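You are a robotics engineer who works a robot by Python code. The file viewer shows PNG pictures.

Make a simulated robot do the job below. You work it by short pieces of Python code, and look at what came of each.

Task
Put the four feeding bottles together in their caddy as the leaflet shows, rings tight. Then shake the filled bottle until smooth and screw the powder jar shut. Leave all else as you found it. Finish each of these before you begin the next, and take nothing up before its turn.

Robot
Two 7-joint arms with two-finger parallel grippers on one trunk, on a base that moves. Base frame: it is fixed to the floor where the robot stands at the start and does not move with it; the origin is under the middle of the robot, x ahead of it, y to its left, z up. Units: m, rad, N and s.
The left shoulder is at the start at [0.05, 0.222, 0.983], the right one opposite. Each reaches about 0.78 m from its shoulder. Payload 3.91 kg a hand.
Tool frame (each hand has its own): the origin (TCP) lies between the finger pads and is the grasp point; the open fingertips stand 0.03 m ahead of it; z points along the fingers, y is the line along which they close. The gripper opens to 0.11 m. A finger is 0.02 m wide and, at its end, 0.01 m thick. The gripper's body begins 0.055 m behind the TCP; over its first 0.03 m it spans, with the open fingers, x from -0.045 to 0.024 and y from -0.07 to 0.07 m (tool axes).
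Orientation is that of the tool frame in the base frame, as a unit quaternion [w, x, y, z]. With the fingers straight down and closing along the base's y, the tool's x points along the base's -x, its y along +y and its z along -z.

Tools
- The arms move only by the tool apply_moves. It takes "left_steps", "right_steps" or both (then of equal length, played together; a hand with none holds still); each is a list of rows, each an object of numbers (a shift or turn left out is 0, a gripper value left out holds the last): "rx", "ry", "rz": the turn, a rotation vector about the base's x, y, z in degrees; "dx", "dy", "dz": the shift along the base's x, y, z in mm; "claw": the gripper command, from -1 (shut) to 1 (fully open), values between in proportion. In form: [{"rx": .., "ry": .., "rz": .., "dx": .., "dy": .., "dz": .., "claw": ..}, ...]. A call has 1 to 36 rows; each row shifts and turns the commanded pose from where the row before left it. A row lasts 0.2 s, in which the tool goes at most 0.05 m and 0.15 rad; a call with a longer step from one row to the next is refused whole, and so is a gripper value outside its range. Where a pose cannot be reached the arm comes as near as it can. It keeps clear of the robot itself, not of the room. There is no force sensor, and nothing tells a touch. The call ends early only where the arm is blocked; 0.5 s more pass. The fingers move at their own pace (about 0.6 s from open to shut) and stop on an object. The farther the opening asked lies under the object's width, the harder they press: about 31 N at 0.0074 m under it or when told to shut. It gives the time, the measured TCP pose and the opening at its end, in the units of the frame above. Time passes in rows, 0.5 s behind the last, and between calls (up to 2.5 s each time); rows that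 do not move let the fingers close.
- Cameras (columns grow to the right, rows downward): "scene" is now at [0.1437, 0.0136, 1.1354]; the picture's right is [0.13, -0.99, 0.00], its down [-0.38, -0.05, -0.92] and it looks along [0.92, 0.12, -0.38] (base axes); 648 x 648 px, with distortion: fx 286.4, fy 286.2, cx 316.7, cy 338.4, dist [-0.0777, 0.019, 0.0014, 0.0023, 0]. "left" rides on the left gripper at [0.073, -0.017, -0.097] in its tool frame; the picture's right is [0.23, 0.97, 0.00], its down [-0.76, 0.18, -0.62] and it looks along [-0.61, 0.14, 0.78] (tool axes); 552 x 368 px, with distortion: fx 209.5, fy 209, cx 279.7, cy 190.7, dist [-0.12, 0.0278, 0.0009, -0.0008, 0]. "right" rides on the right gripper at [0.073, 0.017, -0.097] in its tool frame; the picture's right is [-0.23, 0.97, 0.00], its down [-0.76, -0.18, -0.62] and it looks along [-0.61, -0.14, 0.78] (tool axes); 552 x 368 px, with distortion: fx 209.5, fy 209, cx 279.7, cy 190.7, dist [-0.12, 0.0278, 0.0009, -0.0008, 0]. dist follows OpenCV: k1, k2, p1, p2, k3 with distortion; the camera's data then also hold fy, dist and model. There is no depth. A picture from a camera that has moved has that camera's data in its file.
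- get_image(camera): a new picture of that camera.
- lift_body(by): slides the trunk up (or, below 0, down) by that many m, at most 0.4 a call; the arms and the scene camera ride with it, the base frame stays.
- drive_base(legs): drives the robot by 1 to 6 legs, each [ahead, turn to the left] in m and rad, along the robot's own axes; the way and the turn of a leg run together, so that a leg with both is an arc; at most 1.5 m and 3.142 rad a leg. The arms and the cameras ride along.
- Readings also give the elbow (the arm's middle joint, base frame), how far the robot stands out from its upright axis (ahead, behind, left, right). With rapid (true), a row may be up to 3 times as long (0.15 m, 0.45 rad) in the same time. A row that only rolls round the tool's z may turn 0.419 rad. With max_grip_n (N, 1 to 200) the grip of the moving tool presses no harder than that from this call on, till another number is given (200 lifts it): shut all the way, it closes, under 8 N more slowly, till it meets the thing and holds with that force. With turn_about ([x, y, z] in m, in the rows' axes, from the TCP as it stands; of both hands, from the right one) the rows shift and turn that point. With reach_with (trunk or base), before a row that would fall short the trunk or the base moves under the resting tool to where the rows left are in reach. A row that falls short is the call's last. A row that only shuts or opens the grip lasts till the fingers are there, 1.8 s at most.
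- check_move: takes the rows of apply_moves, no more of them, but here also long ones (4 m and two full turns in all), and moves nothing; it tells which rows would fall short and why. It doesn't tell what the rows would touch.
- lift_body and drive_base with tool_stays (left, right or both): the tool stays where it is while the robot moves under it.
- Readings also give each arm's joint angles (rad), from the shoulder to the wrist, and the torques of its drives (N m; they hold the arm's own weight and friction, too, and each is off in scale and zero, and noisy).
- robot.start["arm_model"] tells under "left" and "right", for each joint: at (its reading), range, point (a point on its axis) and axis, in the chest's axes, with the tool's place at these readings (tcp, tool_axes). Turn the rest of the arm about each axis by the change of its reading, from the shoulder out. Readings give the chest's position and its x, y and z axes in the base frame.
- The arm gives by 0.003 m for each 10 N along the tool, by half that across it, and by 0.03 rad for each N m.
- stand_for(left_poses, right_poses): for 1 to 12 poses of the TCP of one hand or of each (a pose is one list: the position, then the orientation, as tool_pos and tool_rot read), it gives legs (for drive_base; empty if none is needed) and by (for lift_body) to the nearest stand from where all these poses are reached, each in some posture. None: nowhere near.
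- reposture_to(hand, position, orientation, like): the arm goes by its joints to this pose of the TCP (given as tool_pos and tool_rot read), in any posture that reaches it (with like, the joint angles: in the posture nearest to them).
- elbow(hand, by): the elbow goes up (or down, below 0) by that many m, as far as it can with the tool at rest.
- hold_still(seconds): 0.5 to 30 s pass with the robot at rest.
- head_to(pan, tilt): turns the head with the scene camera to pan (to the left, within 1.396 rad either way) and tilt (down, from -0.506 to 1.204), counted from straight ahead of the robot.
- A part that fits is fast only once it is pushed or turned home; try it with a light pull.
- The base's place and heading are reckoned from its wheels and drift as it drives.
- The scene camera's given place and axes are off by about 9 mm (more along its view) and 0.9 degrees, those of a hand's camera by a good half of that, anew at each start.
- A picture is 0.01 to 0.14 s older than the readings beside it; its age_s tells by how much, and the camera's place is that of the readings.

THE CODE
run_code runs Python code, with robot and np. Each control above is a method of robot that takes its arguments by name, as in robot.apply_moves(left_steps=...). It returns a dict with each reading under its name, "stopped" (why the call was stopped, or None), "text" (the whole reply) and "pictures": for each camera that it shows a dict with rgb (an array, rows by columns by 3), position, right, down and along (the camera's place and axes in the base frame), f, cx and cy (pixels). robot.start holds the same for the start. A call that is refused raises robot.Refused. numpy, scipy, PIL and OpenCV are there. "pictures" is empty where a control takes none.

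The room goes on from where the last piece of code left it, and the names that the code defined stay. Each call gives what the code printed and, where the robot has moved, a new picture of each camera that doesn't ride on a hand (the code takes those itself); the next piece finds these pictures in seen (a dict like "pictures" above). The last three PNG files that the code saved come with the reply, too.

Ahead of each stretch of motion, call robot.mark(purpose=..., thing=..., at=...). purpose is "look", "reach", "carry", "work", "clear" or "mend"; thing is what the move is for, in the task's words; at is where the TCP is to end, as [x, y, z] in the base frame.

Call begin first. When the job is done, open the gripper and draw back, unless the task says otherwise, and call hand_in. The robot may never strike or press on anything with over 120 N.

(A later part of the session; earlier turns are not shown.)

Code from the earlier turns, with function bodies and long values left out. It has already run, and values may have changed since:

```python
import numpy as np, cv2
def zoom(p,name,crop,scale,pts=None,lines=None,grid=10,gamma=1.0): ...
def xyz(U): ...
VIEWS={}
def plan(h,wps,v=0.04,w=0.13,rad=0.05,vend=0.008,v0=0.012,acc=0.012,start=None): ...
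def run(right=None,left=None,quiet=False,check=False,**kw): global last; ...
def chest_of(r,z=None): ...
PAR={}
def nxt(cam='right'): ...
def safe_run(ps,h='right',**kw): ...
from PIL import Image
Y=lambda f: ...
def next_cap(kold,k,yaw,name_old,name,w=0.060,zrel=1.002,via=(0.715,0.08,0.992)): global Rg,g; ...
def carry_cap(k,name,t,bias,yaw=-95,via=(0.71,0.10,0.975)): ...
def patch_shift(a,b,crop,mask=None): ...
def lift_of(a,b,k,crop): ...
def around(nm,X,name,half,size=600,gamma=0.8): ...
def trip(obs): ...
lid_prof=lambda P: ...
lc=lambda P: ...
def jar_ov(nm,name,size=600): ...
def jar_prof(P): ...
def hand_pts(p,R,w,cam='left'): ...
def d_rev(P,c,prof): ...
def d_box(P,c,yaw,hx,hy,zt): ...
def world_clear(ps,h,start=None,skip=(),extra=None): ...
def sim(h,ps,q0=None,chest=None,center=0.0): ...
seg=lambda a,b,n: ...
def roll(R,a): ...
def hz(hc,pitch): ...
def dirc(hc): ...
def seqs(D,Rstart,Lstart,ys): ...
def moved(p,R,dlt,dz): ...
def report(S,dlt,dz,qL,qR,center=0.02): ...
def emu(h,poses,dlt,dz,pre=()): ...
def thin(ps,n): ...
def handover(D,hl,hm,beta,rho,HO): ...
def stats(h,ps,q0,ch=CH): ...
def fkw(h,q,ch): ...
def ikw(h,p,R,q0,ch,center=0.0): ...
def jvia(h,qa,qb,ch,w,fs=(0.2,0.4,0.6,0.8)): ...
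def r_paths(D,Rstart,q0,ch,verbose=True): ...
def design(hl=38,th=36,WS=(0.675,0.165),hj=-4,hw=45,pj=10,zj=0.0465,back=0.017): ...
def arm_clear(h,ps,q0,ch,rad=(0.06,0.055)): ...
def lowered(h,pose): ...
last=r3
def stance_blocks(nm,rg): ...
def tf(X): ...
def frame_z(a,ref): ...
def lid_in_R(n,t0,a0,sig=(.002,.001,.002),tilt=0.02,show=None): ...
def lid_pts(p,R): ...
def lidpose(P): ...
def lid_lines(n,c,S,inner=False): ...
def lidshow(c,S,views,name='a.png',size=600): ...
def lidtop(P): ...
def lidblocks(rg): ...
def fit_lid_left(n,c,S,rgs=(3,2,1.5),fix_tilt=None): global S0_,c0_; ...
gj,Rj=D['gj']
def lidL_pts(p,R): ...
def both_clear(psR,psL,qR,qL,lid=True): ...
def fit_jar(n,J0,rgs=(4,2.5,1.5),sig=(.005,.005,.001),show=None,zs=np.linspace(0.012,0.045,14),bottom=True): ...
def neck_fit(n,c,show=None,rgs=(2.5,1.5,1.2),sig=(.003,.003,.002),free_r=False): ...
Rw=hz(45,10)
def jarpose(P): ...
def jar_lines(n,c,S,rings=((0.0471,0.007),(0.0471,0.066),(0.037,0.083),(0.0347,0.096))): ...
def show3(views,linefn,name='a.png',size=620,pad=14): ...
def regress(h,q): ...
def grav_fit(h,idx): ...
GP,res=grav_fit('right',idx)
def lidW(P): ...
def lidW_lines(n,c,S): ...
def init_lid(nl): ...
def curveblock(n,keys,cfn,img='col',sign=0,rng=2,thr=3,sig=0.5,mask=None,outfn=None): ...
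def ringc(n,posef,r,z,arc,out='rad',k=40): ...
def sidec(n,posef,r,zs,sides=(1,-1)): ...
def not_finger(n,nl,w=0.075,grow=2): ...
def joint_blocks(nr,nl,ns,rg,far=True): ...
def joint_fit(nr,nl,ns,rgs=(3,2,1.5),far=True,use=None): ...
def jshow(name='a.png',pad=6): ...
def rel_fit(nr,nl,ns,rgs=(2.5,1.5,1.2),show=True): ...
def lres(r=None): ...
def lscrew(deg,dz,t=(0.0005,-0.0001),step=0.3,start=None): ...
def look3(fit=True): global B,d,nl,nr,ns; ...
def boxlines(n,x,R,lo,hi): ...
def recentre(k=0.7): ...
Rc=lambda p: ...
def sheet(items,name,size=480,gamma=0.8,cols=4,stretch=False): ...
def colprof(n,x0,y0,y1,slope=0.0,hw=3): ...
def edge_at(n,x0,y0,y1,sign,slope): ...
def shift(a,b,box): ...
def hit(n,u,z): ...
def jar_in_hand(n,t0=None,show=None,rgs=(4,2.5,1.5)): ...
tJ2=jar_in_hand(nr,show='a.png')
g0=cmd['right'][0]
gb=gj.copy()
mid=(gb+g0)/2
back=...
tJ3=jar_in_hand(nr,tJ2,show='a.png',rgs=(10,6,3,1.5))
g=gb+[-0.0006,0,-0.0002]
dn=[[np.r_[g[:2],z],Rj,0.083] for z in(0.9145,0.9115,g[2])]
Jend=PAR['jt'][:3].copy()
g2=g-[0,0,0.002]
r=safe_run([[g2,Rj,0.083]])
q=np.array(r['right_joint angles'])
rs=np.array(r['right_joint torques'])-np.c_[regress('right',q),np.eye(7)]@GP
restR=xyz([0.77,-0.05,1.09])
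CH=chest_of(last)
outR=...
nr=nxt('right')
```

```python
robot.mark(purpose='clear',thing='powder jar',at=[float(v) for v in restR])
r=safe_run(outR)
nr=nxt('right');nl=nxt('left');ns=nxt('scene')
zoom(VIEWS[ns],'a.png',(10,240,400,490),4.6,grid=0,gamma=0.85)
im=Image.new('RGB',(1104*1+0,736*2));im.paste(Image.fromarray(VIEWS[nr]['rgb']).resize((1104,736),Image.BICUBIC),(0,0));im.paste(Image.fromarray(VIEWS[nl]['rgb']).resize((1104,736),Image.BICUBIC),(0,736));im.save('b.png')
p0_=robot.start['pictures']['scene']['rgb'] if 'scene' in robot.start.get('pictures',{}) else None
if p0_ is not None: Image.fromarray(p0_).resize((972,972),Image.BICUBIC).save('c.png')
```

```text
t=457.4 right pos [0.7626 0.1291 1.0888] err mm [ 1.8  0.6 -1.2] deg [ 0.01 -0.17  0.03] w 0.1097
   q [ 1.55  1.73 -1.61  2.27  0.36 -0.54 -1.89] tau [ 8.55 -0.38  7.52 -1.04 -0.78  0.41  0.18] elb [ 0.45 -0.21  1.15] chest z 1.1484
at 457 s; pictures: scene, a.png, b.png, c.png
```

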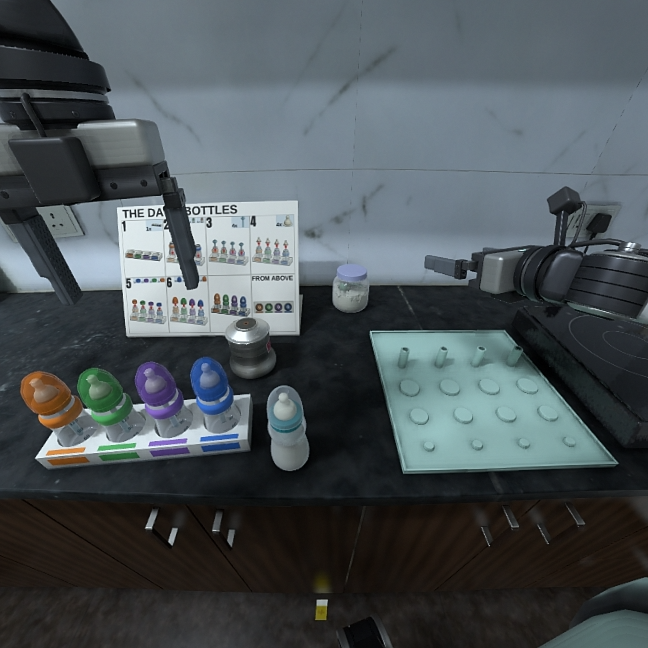

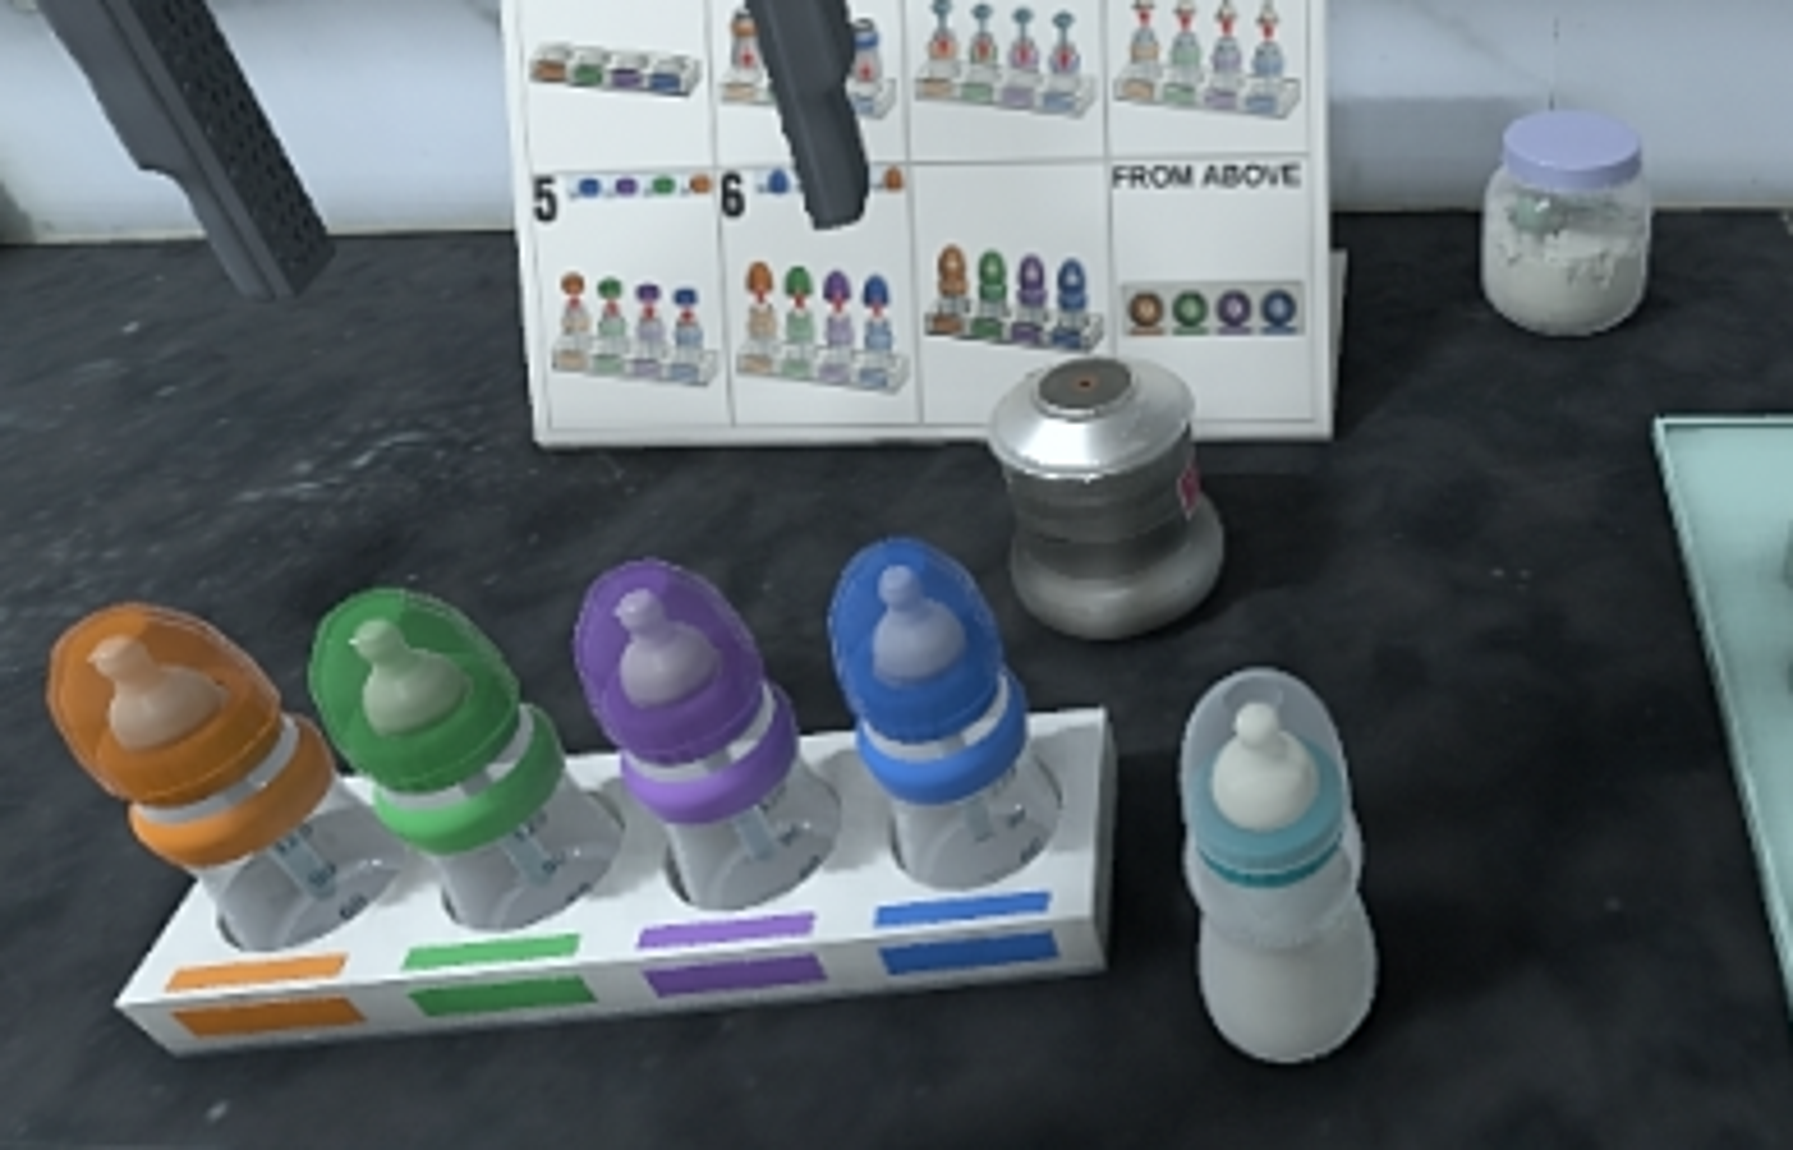

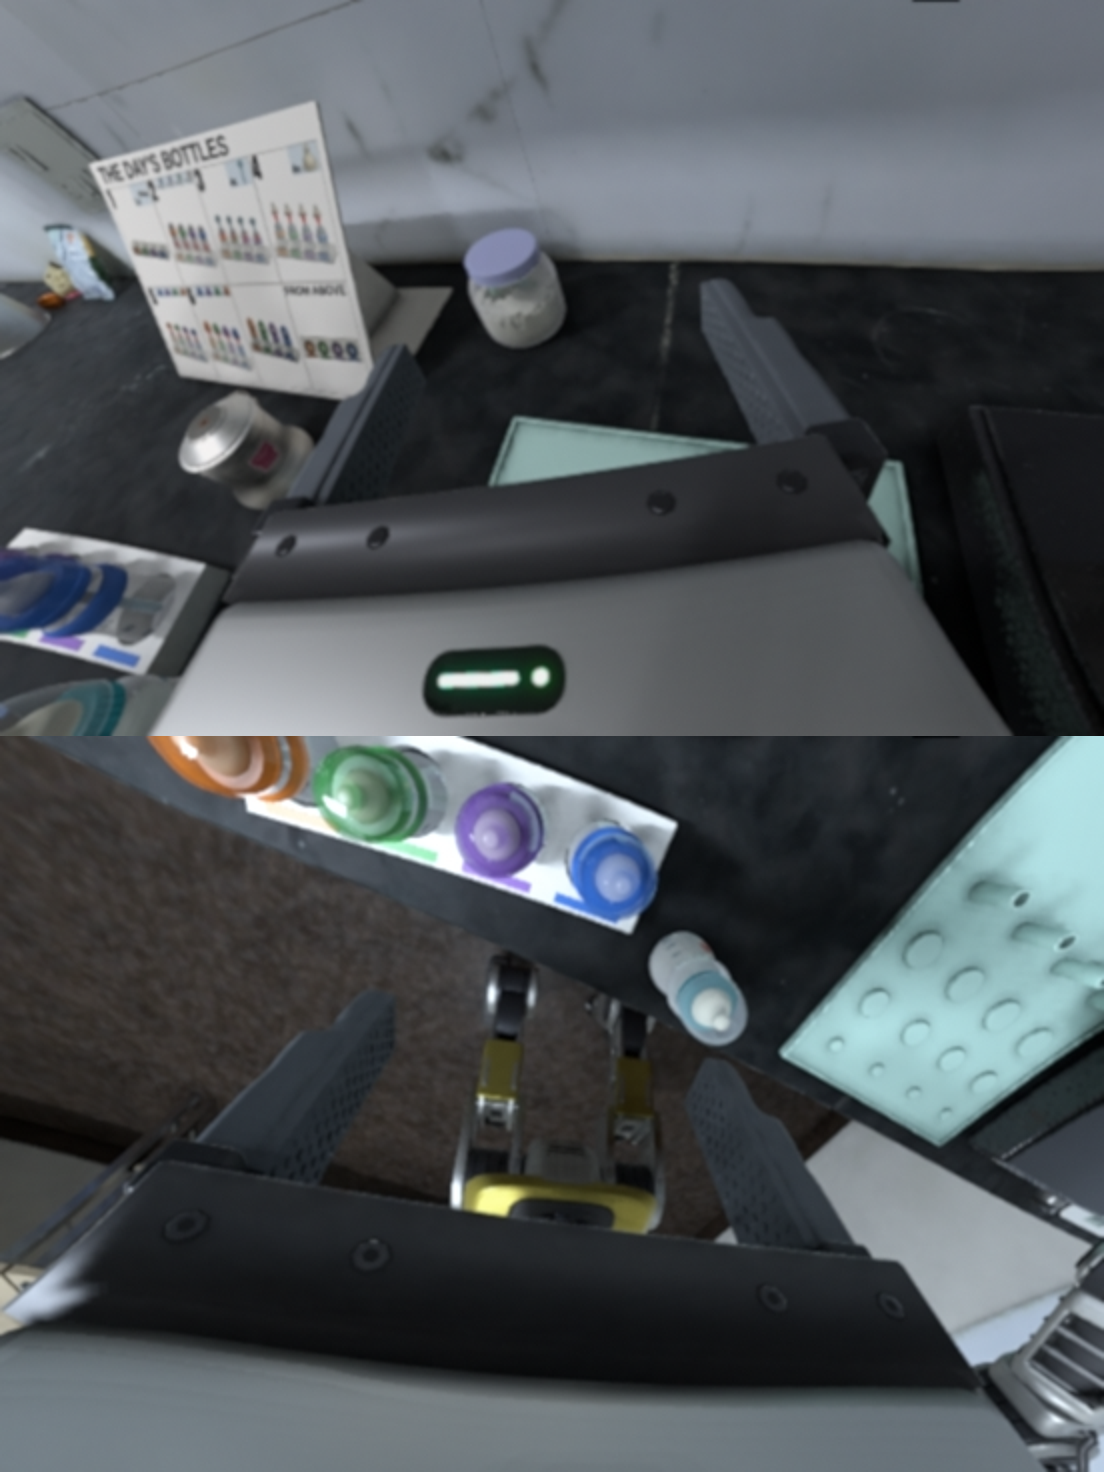

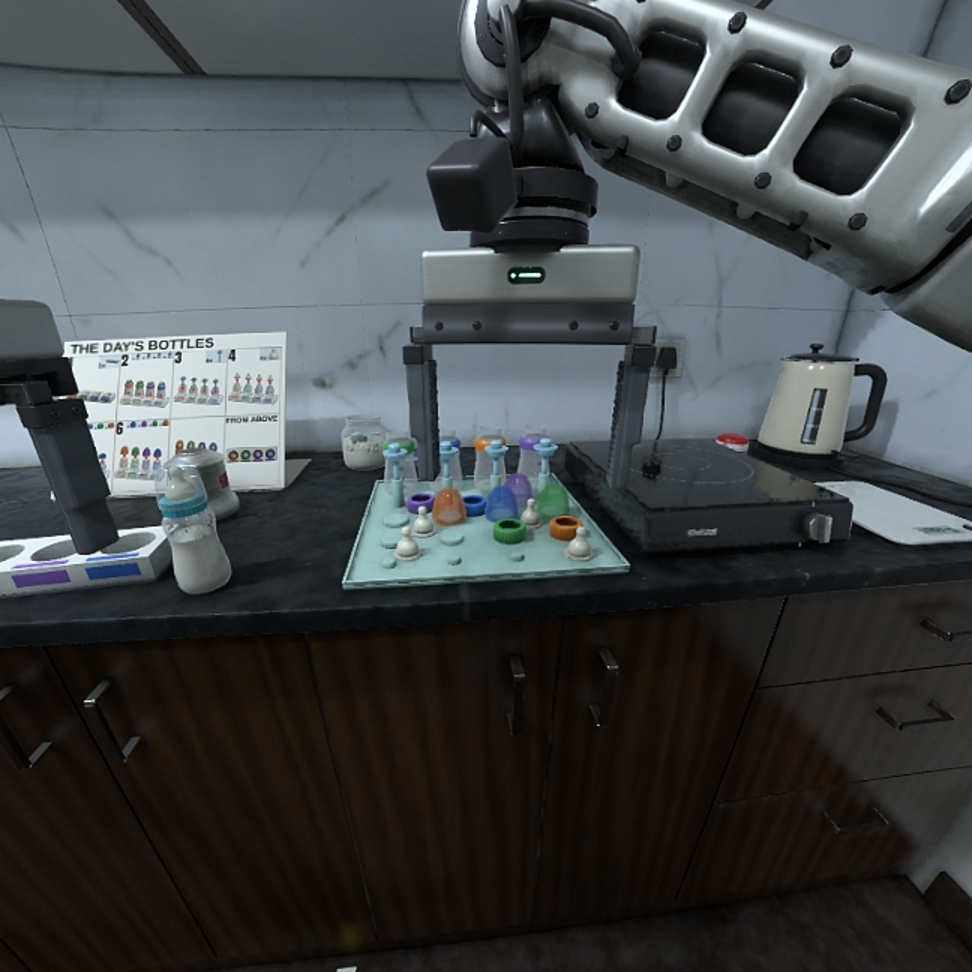

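Request:
hand_in()

```text
Handed in.
```

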